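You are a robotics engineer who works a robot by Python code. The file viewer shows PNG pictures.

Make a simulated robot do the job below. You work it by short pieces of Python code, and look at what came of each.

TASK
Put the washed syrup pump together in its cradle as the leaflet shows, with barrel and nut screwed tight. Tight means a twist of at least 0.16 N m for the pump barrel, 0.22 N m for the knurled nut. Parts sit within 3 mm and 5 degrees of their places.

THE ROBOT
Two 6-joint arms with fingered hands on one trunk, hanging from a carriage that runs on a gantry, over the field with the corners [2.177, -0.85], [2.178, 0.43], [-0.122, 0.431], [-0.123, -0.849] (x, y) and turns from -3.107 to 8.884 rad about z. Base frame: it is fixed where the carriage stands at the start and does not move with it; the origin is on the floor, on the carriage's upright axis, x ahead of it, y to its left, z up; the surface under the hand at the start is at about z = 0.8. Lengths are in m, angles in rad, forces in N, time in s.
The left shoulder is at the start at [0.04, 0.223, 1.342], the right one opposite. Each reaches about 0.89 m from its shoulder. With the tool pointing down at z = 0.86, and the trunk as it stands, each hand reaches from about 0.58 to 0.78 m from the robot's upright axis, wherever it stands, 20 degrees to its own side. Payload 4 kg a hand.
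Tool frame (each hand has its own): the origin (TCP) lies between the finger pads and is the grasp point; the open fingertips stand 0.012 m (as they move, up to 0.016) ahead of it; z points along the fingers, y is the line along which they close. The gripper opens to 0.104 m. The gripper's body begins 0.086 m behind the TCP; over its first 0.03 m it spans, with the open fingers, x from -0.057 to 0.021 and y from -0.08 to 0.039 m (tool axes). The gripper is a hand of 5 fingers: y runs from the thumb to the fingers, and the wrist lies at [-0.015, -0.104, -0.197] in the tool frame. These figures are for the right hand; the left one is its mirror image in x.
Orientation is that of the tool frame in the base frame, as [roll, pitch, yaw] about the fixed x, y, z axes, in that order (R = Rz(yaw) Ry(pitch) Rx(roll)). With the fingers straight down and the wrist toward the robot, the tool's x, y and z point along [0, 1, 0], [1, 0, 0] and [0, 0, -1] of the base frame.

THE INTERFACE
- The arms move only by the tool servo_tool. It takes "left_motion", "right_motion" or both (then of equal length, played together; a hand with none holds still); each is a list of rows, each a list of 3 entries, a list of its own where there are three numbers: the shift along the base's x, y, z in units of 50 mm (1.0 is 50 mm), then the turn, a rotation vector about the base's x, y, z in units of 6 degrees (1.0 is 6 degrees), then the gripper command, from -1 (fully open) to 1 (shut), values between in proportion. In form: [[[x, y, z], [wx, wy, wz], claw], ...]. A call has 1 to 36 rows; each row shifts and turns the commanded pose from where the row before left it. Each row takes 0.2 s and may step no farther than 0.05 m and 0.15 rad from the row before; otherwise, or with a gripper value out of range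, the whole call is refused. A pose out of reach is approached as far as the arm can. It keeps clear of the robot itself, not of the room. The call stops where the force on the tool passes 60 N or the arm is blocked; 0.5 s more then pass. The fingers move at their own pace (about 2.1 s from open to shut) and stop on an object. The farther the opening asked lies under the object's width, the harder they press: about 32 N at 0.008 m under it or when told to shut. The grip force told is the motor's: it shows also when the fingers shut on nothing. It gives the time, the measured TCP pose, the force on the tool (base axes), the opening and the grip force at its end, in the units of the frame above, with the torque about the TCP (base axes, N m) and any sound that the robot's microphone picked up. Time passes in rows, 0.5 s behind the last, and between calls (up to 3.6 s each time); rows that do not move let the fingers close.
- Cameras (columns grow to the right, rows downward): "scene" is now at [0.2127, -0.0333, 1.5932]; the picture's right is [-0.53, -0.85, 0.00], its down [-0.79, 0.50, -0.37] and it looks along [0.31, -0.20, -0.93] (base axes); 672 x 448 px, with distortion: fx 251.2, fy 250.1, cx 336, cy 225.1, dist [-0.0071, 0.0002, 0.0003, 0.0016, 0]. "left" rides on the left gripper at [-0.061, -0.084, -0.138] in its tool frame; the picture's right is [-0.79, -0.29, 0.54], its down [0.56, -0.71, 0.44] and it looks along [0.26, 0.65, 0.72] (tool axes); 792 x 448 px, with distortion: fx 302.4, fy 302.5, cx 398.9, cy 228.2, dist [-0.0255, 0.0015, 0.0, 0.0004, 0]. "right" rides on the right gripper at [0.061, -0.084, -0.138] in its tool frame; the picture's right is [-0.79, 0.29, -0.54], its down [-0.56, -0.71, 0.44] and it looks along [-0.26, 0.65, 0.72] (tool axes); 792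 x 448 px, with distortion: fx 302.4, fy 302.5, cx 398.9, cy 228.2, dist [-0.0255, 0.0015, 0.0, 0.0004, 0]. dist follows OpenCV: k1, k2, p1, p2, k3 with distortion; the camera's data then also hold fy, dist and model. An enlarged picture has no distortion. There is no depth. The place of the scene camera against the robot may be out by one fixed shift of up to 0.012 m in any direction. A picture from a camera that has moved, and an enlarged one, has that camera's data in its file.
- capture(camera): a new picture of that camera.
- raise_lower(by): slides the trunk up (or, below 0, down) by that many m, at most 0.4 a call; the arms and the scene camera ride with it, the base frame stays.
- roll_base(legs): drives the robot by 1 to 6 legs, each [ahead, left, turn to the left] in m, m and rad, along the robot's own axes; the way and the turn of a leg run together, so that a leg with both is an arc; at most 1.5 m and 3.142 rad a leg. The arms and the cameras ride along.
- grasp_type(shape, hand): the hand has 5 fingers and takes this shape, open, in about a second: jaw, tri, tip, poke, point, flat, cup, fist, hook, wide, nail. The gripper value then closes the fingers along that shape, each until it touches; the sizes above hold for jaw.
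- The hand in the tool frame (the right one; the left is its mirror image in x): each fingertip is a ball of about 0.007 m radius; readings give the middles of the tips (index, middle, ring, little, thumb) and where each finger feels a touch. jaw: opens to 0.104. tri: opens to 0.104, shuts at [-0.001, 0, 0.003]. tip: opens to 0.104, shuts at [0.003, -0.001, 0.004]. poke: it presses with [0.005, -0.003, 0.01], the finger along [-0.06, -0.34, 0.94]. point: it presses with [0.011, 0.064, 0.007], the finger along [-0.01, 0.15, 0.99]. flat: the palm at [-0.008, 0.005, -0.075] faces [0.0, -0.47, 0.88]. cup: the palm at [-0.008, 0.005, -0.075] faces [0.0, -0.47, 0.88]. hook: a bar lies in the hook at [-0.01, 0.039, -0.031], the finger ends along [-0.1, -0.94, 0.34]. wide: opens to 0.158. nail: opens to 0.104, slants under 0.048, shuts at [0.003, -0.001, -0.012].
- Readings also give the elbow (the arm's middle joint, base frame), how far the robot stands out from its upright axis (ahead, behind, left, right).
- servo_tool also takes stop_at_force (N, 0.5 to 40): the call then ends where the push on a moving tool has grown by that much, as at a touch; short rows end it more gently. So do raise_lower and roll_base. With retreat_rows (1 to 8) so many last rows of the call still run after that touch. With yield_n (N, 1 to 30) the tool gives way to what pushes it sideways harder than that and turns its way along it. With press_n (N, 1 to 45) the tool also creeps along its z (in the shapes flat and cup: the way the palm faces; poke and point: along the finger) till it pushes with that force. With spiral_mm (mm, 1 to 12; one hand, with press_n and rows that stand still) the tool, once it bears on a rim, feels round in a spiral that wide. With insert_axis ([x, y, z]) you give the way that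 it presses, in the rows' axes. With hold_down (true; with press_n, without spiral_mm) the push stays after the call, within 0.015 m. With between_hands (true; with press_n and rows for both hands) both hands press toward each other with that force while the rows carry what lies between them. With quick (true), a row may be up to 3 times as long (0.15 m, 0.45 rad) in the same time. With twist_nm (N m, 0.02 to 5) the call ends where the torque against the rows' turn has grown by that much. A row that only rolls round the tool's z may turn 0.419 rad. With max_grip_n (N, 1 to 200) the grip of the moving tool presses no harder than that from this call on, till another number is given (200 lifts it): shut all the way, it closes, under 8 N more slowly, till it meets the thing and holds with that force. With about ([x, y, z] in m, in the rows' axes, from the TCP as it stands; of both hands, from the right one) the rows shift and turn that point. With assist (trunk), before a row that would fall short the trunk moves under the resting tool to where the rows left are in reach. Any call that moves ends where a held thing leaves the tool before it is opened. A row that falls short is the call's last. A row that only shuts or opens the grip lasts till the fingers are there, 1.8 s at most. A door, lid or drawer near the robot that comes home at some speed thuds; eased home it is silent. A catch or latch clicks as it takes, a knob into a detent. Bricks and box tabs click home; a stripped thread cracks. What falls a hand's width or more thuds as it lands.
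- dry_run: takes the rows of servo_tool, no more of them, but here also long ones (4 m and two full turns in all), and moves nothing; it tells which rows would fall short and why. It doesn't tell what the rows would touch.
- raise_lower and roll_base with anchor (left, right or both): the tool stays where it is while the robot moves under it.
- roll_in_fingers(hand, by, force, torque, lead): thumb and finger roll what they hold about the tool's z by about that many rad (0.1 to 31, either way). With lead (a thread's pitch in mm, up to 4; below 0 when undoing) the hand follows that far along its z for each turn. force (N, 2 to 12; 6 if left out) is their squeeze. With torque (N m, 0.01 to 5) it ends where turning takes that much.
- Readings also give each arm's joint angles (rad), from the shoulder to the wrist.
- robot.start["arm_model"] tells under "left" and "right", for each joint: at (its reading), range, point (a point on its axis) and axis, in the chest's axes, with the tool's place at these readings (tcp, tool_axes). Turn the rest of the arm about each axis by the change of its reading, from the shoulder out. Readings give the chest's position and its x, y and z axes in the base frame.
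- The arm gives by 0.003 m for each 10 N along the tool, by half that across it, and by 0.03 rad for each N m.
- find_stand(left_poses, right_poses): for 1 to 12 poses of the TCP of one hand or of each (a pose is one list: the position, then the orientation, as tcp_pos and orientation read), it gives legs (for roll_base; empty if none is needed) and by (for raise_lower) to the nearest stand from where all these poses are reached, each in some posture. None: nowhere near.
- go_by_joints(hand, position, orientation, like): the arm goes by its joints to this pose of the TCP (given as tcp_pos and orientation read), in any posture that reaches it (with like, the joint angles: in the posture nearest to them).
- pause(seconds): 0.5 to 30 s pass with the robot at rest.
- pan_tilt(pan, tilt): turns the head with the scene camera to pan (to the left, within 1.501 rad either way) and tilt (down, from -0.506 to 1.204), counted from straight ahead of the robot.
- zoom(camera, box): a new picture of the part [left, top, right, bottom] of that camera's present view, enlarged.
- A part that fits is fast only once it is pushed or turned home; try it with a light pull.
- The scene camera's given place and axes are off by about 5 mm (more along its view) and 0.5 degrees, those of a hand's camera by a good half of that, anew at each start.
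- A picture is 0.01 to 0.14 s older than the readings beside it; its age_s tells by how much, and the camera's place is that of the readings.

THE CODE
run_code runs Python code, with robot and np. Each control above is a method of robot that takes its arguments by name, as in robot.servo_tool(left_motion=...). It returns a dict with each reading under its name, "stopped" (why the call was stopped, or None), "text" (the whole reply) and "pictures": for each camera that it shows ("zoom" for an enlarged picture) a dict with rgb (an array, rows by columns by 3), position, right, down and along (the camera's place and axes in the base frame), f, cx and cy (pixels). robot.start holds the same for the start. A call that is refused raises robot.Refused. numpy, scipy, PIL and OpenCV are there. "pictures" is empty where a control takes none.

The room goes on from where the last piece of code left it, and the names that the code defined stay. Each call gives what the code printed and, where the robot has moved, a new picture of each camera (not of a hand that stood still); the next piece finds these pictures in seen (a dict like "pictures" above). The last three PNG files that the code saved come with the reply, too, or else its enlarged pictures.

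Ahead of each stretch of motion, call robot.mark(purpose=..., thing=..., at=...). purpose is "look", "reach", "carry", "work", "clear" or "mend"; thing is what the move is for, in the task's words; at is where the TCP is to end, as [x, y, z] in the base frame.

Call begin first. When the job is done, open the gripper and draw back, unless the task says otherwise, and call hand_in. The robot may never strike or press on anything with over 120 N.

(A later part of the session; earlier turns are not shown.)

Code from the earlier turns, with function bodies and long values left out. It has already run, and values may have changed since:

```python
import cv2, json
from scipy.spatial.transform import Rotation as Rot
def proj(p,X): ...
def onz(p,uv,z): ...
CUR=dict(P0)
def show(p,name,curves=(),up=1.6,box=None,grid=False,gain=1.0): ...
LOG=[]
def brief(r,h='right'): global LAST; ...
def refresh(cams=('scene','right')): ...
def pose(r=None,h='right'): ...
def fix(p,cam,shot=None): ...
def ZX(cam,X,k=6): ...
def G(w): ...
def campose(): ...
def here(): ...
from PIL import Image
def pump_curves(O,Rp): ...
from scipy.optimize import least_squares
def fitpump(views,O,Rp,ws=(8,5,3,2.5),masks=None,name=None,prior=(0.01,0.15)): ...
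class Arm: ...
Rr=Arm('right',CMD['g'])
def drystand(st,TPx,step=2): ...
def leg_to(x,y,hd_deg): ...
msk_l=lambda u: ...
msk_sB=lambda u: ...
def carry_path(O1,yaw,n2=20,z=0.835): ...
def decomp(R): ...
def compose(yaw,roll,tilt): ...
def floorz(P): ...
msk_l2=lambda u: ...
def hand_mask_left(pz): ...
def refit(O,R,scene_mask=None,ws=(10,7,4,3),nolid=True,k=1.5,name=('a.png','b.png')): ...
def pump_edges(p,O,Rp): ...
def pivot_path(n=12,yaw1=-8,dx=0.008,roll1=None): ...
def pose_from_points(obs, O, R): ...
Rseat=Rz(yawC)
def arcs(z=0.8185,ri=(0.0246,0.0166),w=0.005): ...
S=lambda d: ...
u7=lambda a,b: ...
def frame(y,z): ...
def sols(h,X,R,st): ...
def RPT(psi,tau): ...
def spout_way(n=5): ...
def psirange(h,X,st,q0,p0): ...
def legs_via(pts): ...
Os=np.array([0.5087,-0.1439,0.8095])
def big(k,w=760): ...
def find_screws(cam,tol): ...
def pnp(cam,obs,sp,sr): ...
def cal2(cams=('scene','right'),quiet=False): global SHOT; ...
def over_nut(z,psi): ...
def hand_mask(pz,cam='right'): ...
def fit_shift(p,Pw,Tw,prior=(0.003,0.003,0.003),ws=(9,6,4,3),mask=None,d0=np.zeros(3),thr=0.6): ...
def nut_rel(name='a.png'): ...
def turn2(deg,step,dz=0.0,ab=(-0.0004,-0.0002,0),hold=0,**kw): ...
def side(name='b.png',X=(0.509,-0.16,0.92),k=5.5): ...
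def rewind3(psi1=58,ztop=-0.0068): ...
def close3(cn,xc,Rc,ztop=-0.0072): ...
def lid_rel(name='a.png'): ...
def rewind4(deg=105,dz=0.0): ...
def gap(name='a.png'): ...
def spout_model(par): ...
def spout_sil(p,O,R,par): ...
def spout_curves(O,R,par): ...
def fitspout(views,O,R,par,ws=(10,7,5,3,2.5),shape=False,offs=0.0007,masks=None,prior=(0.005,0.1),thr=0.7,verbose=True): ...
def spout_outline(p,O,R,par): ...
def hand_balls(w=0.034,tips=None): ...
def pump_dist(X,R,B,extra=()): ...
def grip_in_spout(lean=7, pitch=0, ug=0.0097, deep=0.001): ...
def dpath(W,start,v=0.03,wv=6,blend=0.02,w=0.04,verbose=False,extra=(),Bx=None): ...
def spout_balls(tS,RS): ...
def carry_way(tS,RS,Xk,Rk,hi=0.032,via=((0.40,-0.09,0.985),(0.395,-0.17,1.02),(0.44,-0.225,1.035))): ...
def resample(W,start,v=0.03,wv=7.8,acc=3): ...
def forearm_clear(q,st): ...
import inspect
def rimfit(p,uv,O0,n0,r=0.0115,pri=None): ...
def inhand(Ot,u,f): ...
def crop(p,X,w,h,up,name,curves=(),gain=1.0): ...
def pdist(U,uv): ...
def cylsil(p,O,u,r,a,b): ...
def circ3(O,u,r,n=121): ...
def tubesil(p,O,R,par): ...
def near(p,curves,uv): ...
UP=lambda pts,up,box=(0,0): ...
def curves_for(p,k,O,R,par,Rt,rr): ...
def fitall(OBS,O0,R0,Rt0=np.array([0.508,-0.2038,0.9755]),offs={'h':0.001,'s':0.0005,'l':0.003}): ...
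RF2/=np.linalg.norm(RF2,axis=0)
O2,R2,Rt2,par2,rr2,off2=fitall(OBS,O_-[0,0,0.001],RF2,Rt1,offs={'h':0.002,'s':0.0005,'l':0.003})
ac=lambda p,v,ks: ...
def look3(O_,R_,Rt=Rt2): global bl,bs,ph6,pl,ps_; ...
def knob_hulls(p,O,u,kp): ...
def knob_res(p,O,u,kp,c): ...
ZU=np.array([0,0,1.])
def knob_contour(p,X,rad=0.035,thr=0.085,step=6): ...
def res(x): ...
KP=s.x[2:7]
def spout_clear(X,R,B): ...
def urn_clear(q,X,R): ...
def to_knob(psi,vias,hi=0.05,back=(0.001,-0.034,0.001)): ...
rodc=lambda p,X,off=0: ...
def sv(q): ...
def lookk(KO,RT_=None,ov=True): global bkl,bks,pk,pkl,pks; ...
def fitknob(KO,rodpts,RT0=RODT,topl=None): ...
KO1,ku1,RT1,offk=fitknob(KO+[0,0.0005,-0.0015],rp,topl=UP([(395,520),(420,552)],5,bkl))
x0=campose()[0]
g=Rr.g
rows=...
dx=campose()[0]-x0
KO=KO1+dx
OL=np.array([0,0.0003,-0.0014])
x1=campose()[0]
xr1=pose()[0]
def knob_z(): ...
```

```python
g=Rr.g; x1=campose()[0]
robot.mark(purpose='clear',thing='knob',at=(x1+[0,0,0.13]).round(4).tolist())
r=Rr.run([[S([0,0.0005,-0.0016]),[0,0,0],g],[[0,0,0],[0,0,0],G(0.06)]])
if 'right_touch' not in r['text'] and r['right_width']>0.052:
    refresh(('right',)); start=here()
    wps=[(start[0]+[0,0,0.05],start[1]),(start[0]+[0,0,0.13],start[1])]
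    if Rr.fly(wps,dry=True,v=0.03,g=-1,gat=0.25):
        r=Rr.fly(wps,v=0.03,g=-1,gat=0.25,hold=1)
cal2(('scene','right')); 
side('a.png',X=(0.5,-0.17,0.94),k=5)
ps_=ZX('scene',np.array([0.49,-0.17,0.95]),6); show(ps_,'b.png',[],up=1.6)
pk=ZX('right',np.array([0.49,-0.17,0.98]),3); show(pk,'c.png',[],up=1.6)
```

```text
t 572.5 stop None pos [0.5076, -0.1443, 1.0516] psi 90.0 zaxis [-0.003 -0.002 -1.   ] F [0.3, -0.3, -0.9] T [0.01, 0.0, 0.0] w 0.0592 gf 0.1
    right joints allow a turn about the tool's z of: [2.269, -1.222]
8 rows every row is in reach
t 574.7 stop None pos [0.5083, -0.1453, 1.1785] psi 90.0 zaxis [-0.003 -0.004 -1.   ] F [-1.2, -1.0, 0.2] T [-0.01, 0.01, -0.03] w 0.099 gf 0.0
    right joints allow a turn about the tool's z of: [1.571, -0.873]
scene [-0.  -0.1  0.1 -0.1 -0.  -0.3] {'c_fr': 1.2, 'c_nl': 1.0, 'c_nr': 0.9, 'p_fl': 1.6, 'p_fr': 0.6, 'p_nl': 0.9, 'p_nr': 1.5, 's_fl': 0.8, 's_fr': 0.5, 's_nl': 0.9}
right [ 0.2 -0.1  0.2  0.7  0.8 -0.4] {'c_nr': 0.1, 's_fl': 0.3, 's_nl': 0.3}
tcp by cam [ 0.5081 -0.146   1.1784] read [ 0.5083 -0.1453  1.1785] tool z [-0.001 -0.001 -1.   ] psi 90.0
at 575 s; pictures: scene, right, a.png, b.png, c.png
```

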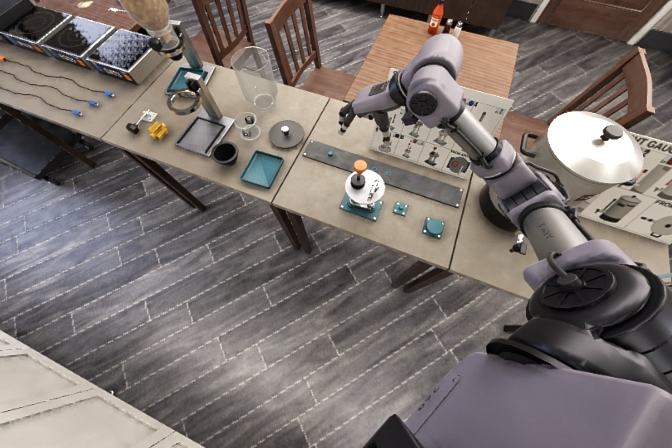

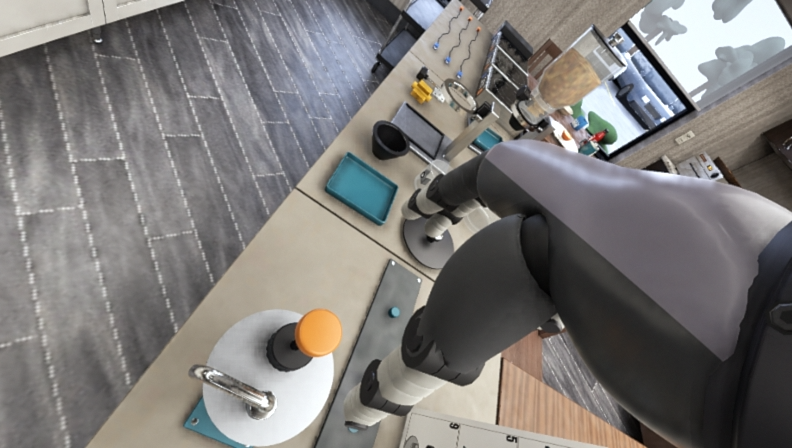

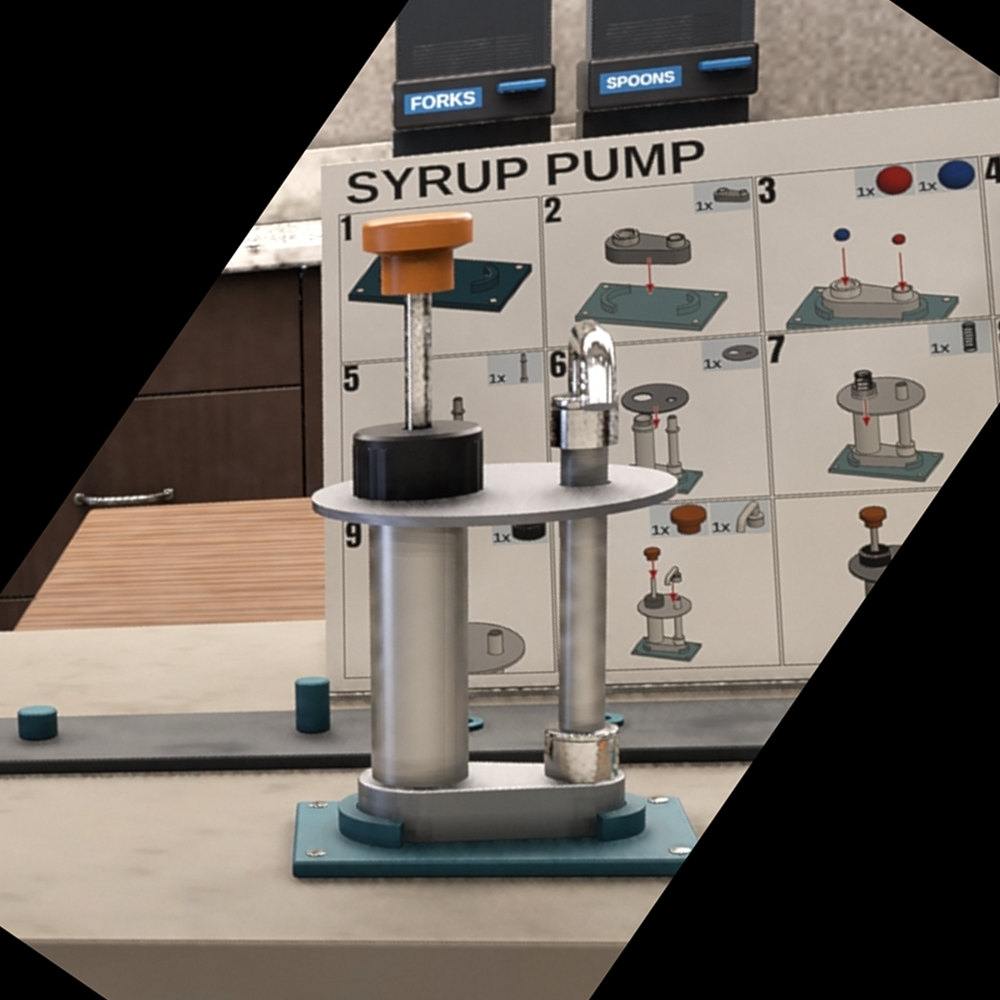

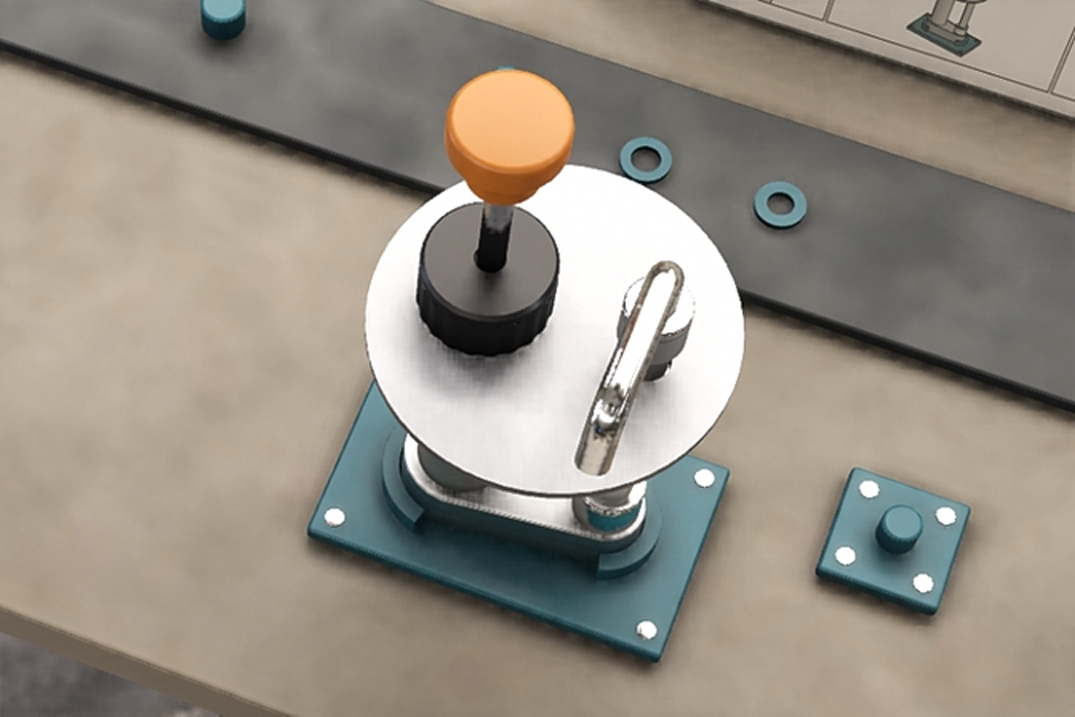

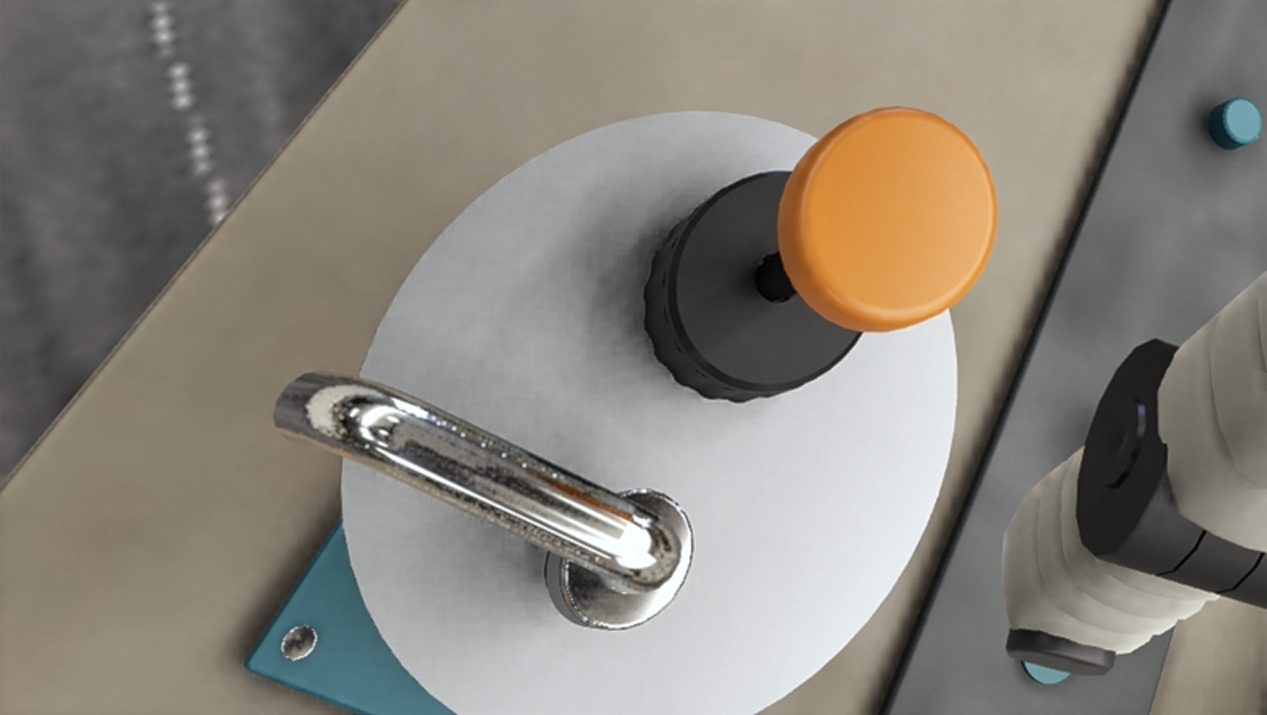

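```python
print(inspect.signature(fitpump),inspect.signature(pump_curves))
try:
    pl_=ZX('left',np.array([0.5,-0.17,0.91]),5)
    out=fitpump([ps_,pl_],Os,Rseat); print(out[0]-Os,np.degrees(Rot.from_matrix(out[1]@Rseat.T).as_rotvec()))
except Exception as e: print('fitpump',repr(e))
Osp2=np.array([0.508,-0.2041,0.961])
o=fitspout([pk,ps_],Osp2,RF2,par2,ws=(4,3,2.5),prior=(0.001,0.05))
A=show(ps_,None,pump_curves(Os,Rseat)+sum([curves_for(ps_,k,Osp2,RF2,par2,Rt2,rr2) for k in('top','tube','end')],[]),up=1.6); Image.fromarray(A).save('a.png')
# leaflet's last panels from the left camera and scene camera
pa=ZX('left',onz(fix(CUR['scene'],'scene'),(456,163),0.85),6); im=np.asarray(pa['rgb']); X=onz(fix(CUR['scene'],'scene'),(456,163),0.85)
a=np.degrees(np.arctan2(*(proj(pa,X+[0,0,0.05])-proj(pa,X))[::-1])); M=cv2.getRotationMatrix2D((396,224),a+90,1.8); M[:,2]+=np.array([500-396,400-224]); Image.fromarray(cv2.warpAffine(im,M,(1000,800),flags=cv2.INTER_CUBIC)).save('b.png')
# table plane, start vs now
def top(p,z=0.8015):
    xs=np.linspace(0.95,0.35,400); ys=np.linspace(0.9,-1.1,1333); Y,X_=np.meshgrid(ys,xs); W=np.stack([X_.ravel(),Y.ravel(),np.full(X_.size,z)],1); U=proj(p,W).astype(np.float32)
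    return cv2.remap(np.asarray(p['rgb']),U[:,0].reshape(X_.shape),U[:,1].reshape(X_.shape),cv2.INTER_CUBIC)
Image.fromarray(np.vstack([top(fix(robot.start['pictures']['scene'],'scene',-1)),top(fix(CUR['scene'],'scene'))])).save('c.png')
```

```text
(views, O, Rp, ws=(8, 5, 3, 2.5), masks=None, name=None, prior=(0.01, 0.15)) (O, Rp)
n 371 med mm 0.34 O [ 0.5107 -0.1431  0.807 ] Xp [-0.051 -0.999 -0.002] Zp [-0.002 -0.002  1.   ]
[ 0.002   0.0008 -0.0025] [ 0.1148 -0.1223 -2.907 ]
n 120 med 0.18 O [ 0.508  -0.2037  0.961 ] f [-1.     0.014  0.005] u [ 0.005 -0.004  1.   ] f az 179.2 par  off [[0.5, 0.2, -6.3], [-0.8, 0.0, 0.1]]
at 575 s; pictures: a.png, b.png, c.png
```

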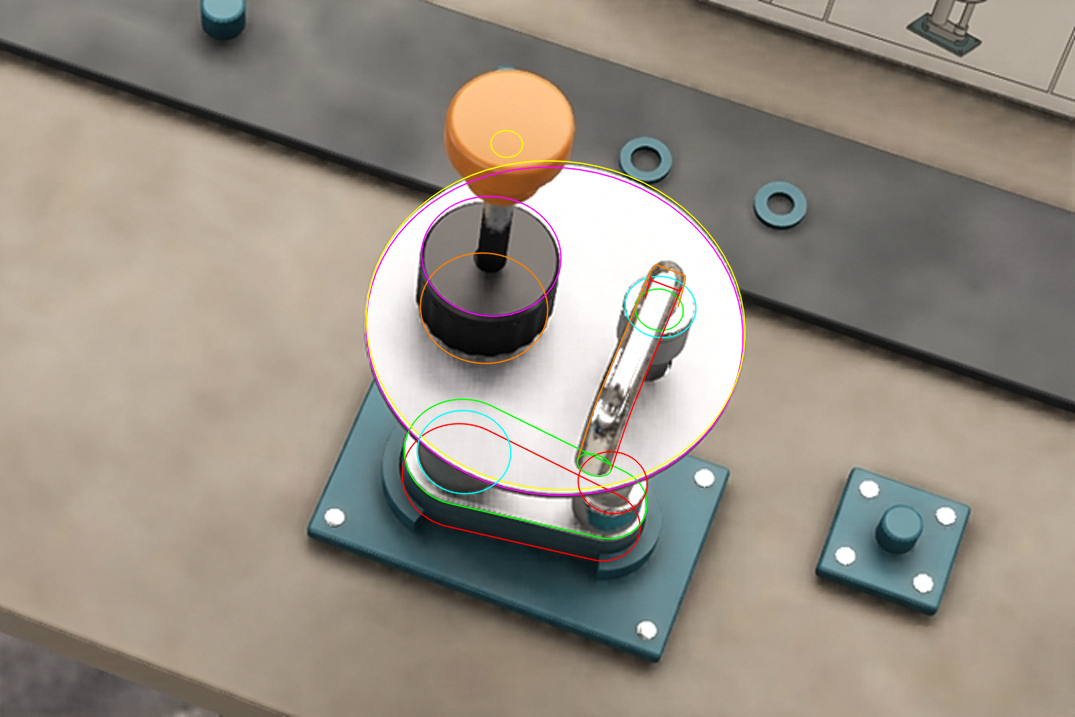

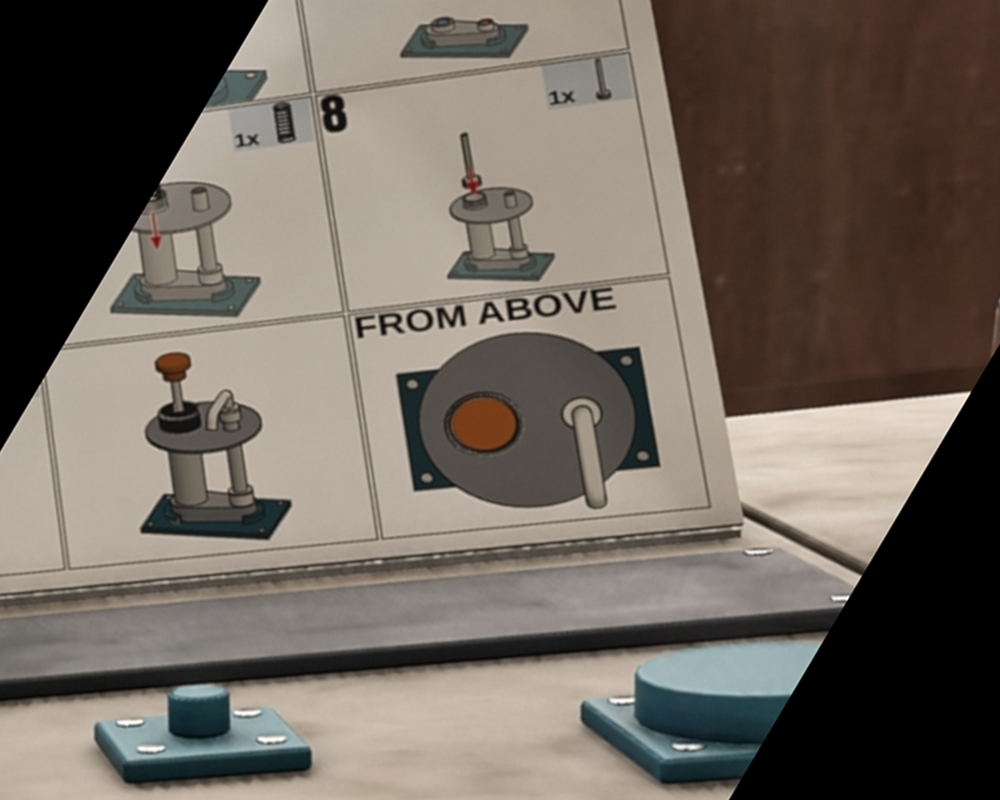

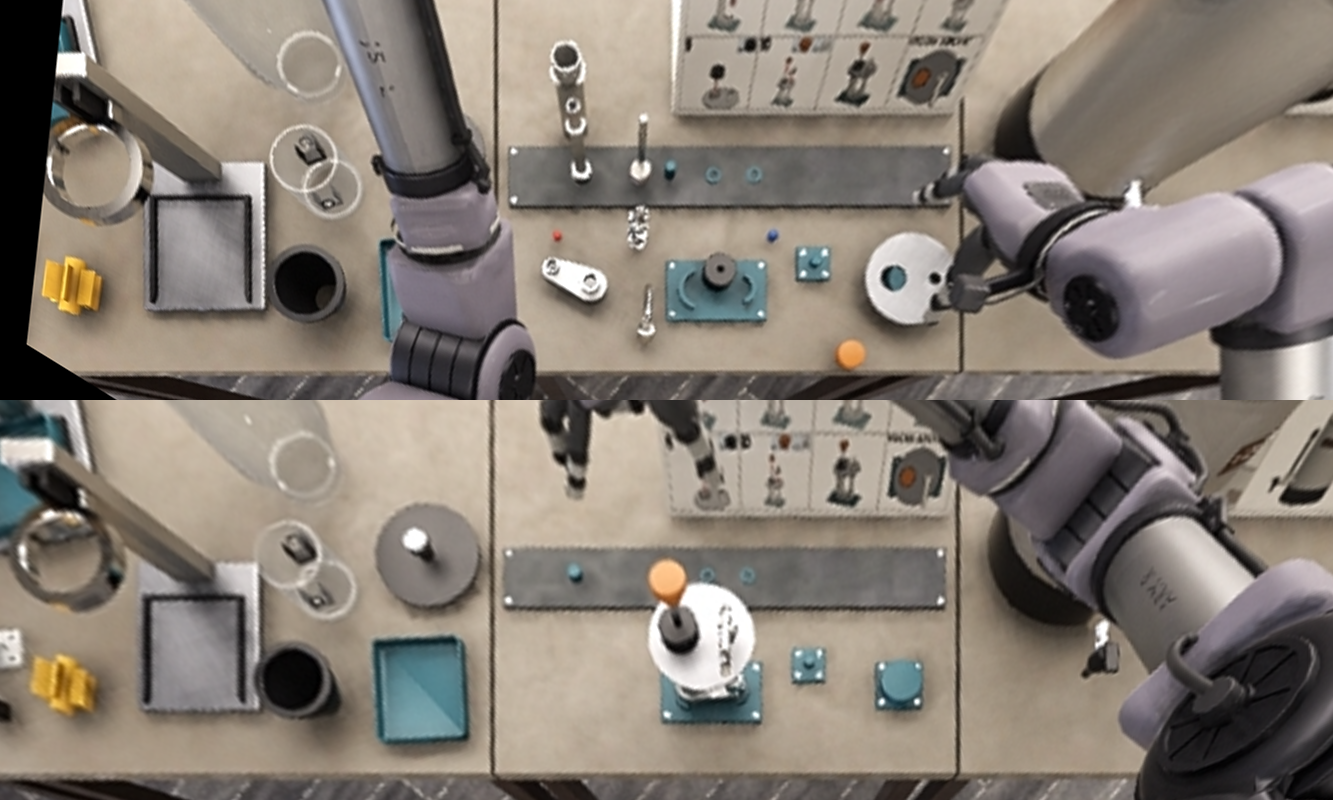

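```python
out=fitpump([ps_,pk],Os,Rseat,ws=(4,3,2.5)); print((out[0]-Os)*1000,np.degrees(Rot.from_matrix(out[1]@Rseat.T).as_rotvec()))
show(pk,'a.png',pump_curves(Os,Rseat),up=1.6)
crop(ps_,np.array([0.505,-0.17,0.82]),300,220,4,'b.png',pump_curves(Os,Rseat)[:2])
```

```text
n 245 med mm 0.28 O [ 0.509  -0.1436  0.8091] Xp [-0.015 -1.    -0.003] Zp [-0.007 -0.003  1.   ]
[ 0.3489  0.3476 -0.3956] [ 0.1475 -0.3946 -0.8701]
at 575 s; pictures: a.png, b.png
```

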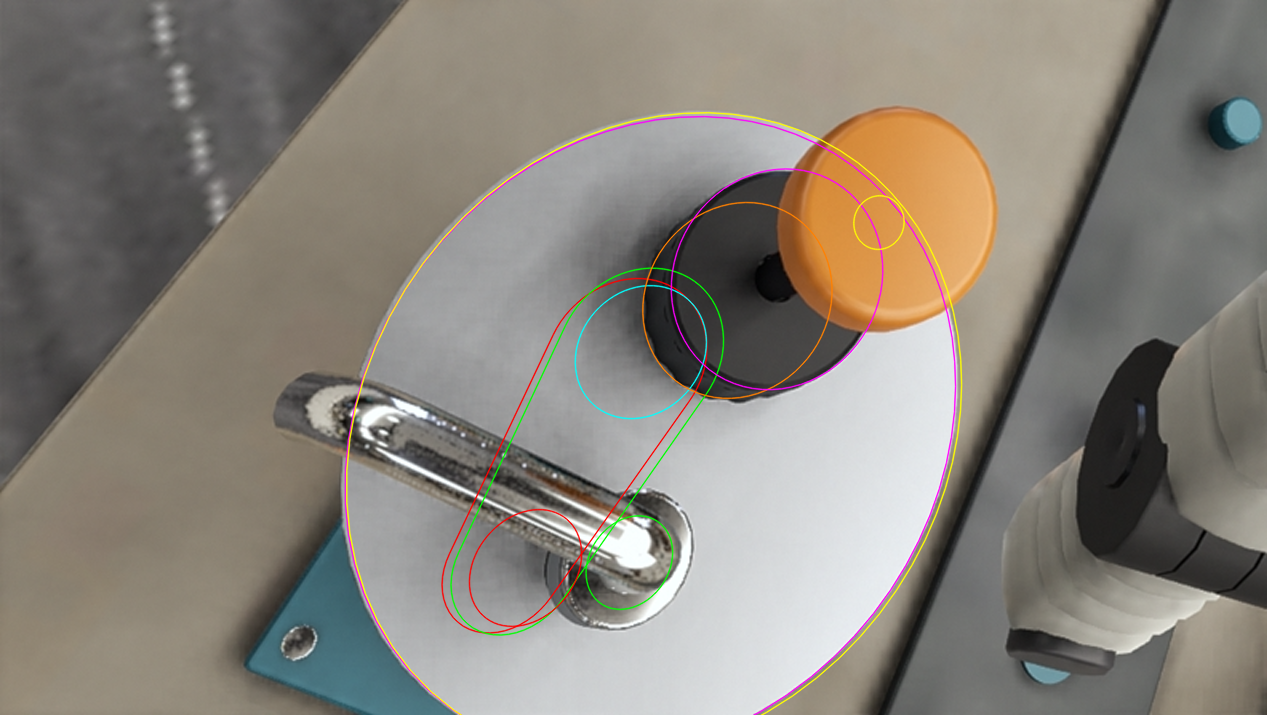

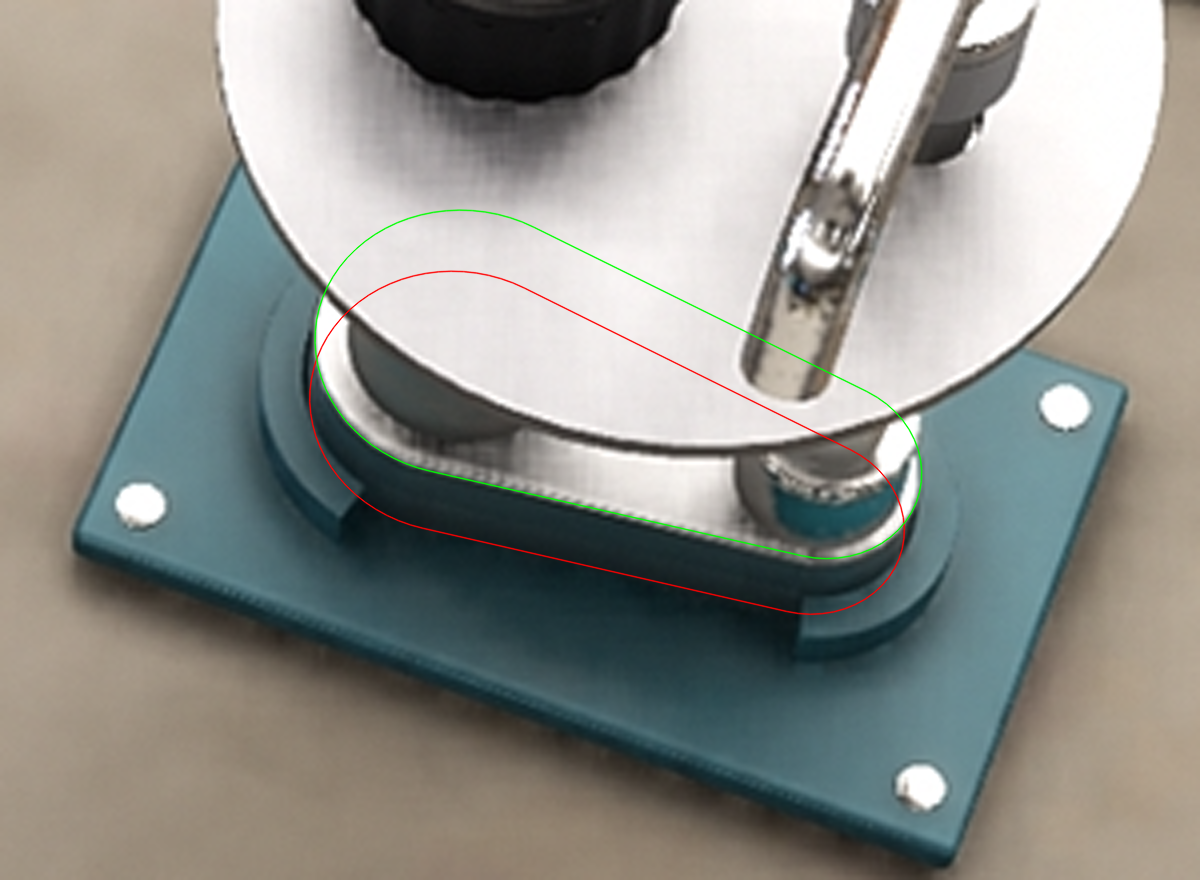

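Request:
hand_in()

```text
Handed in.
```

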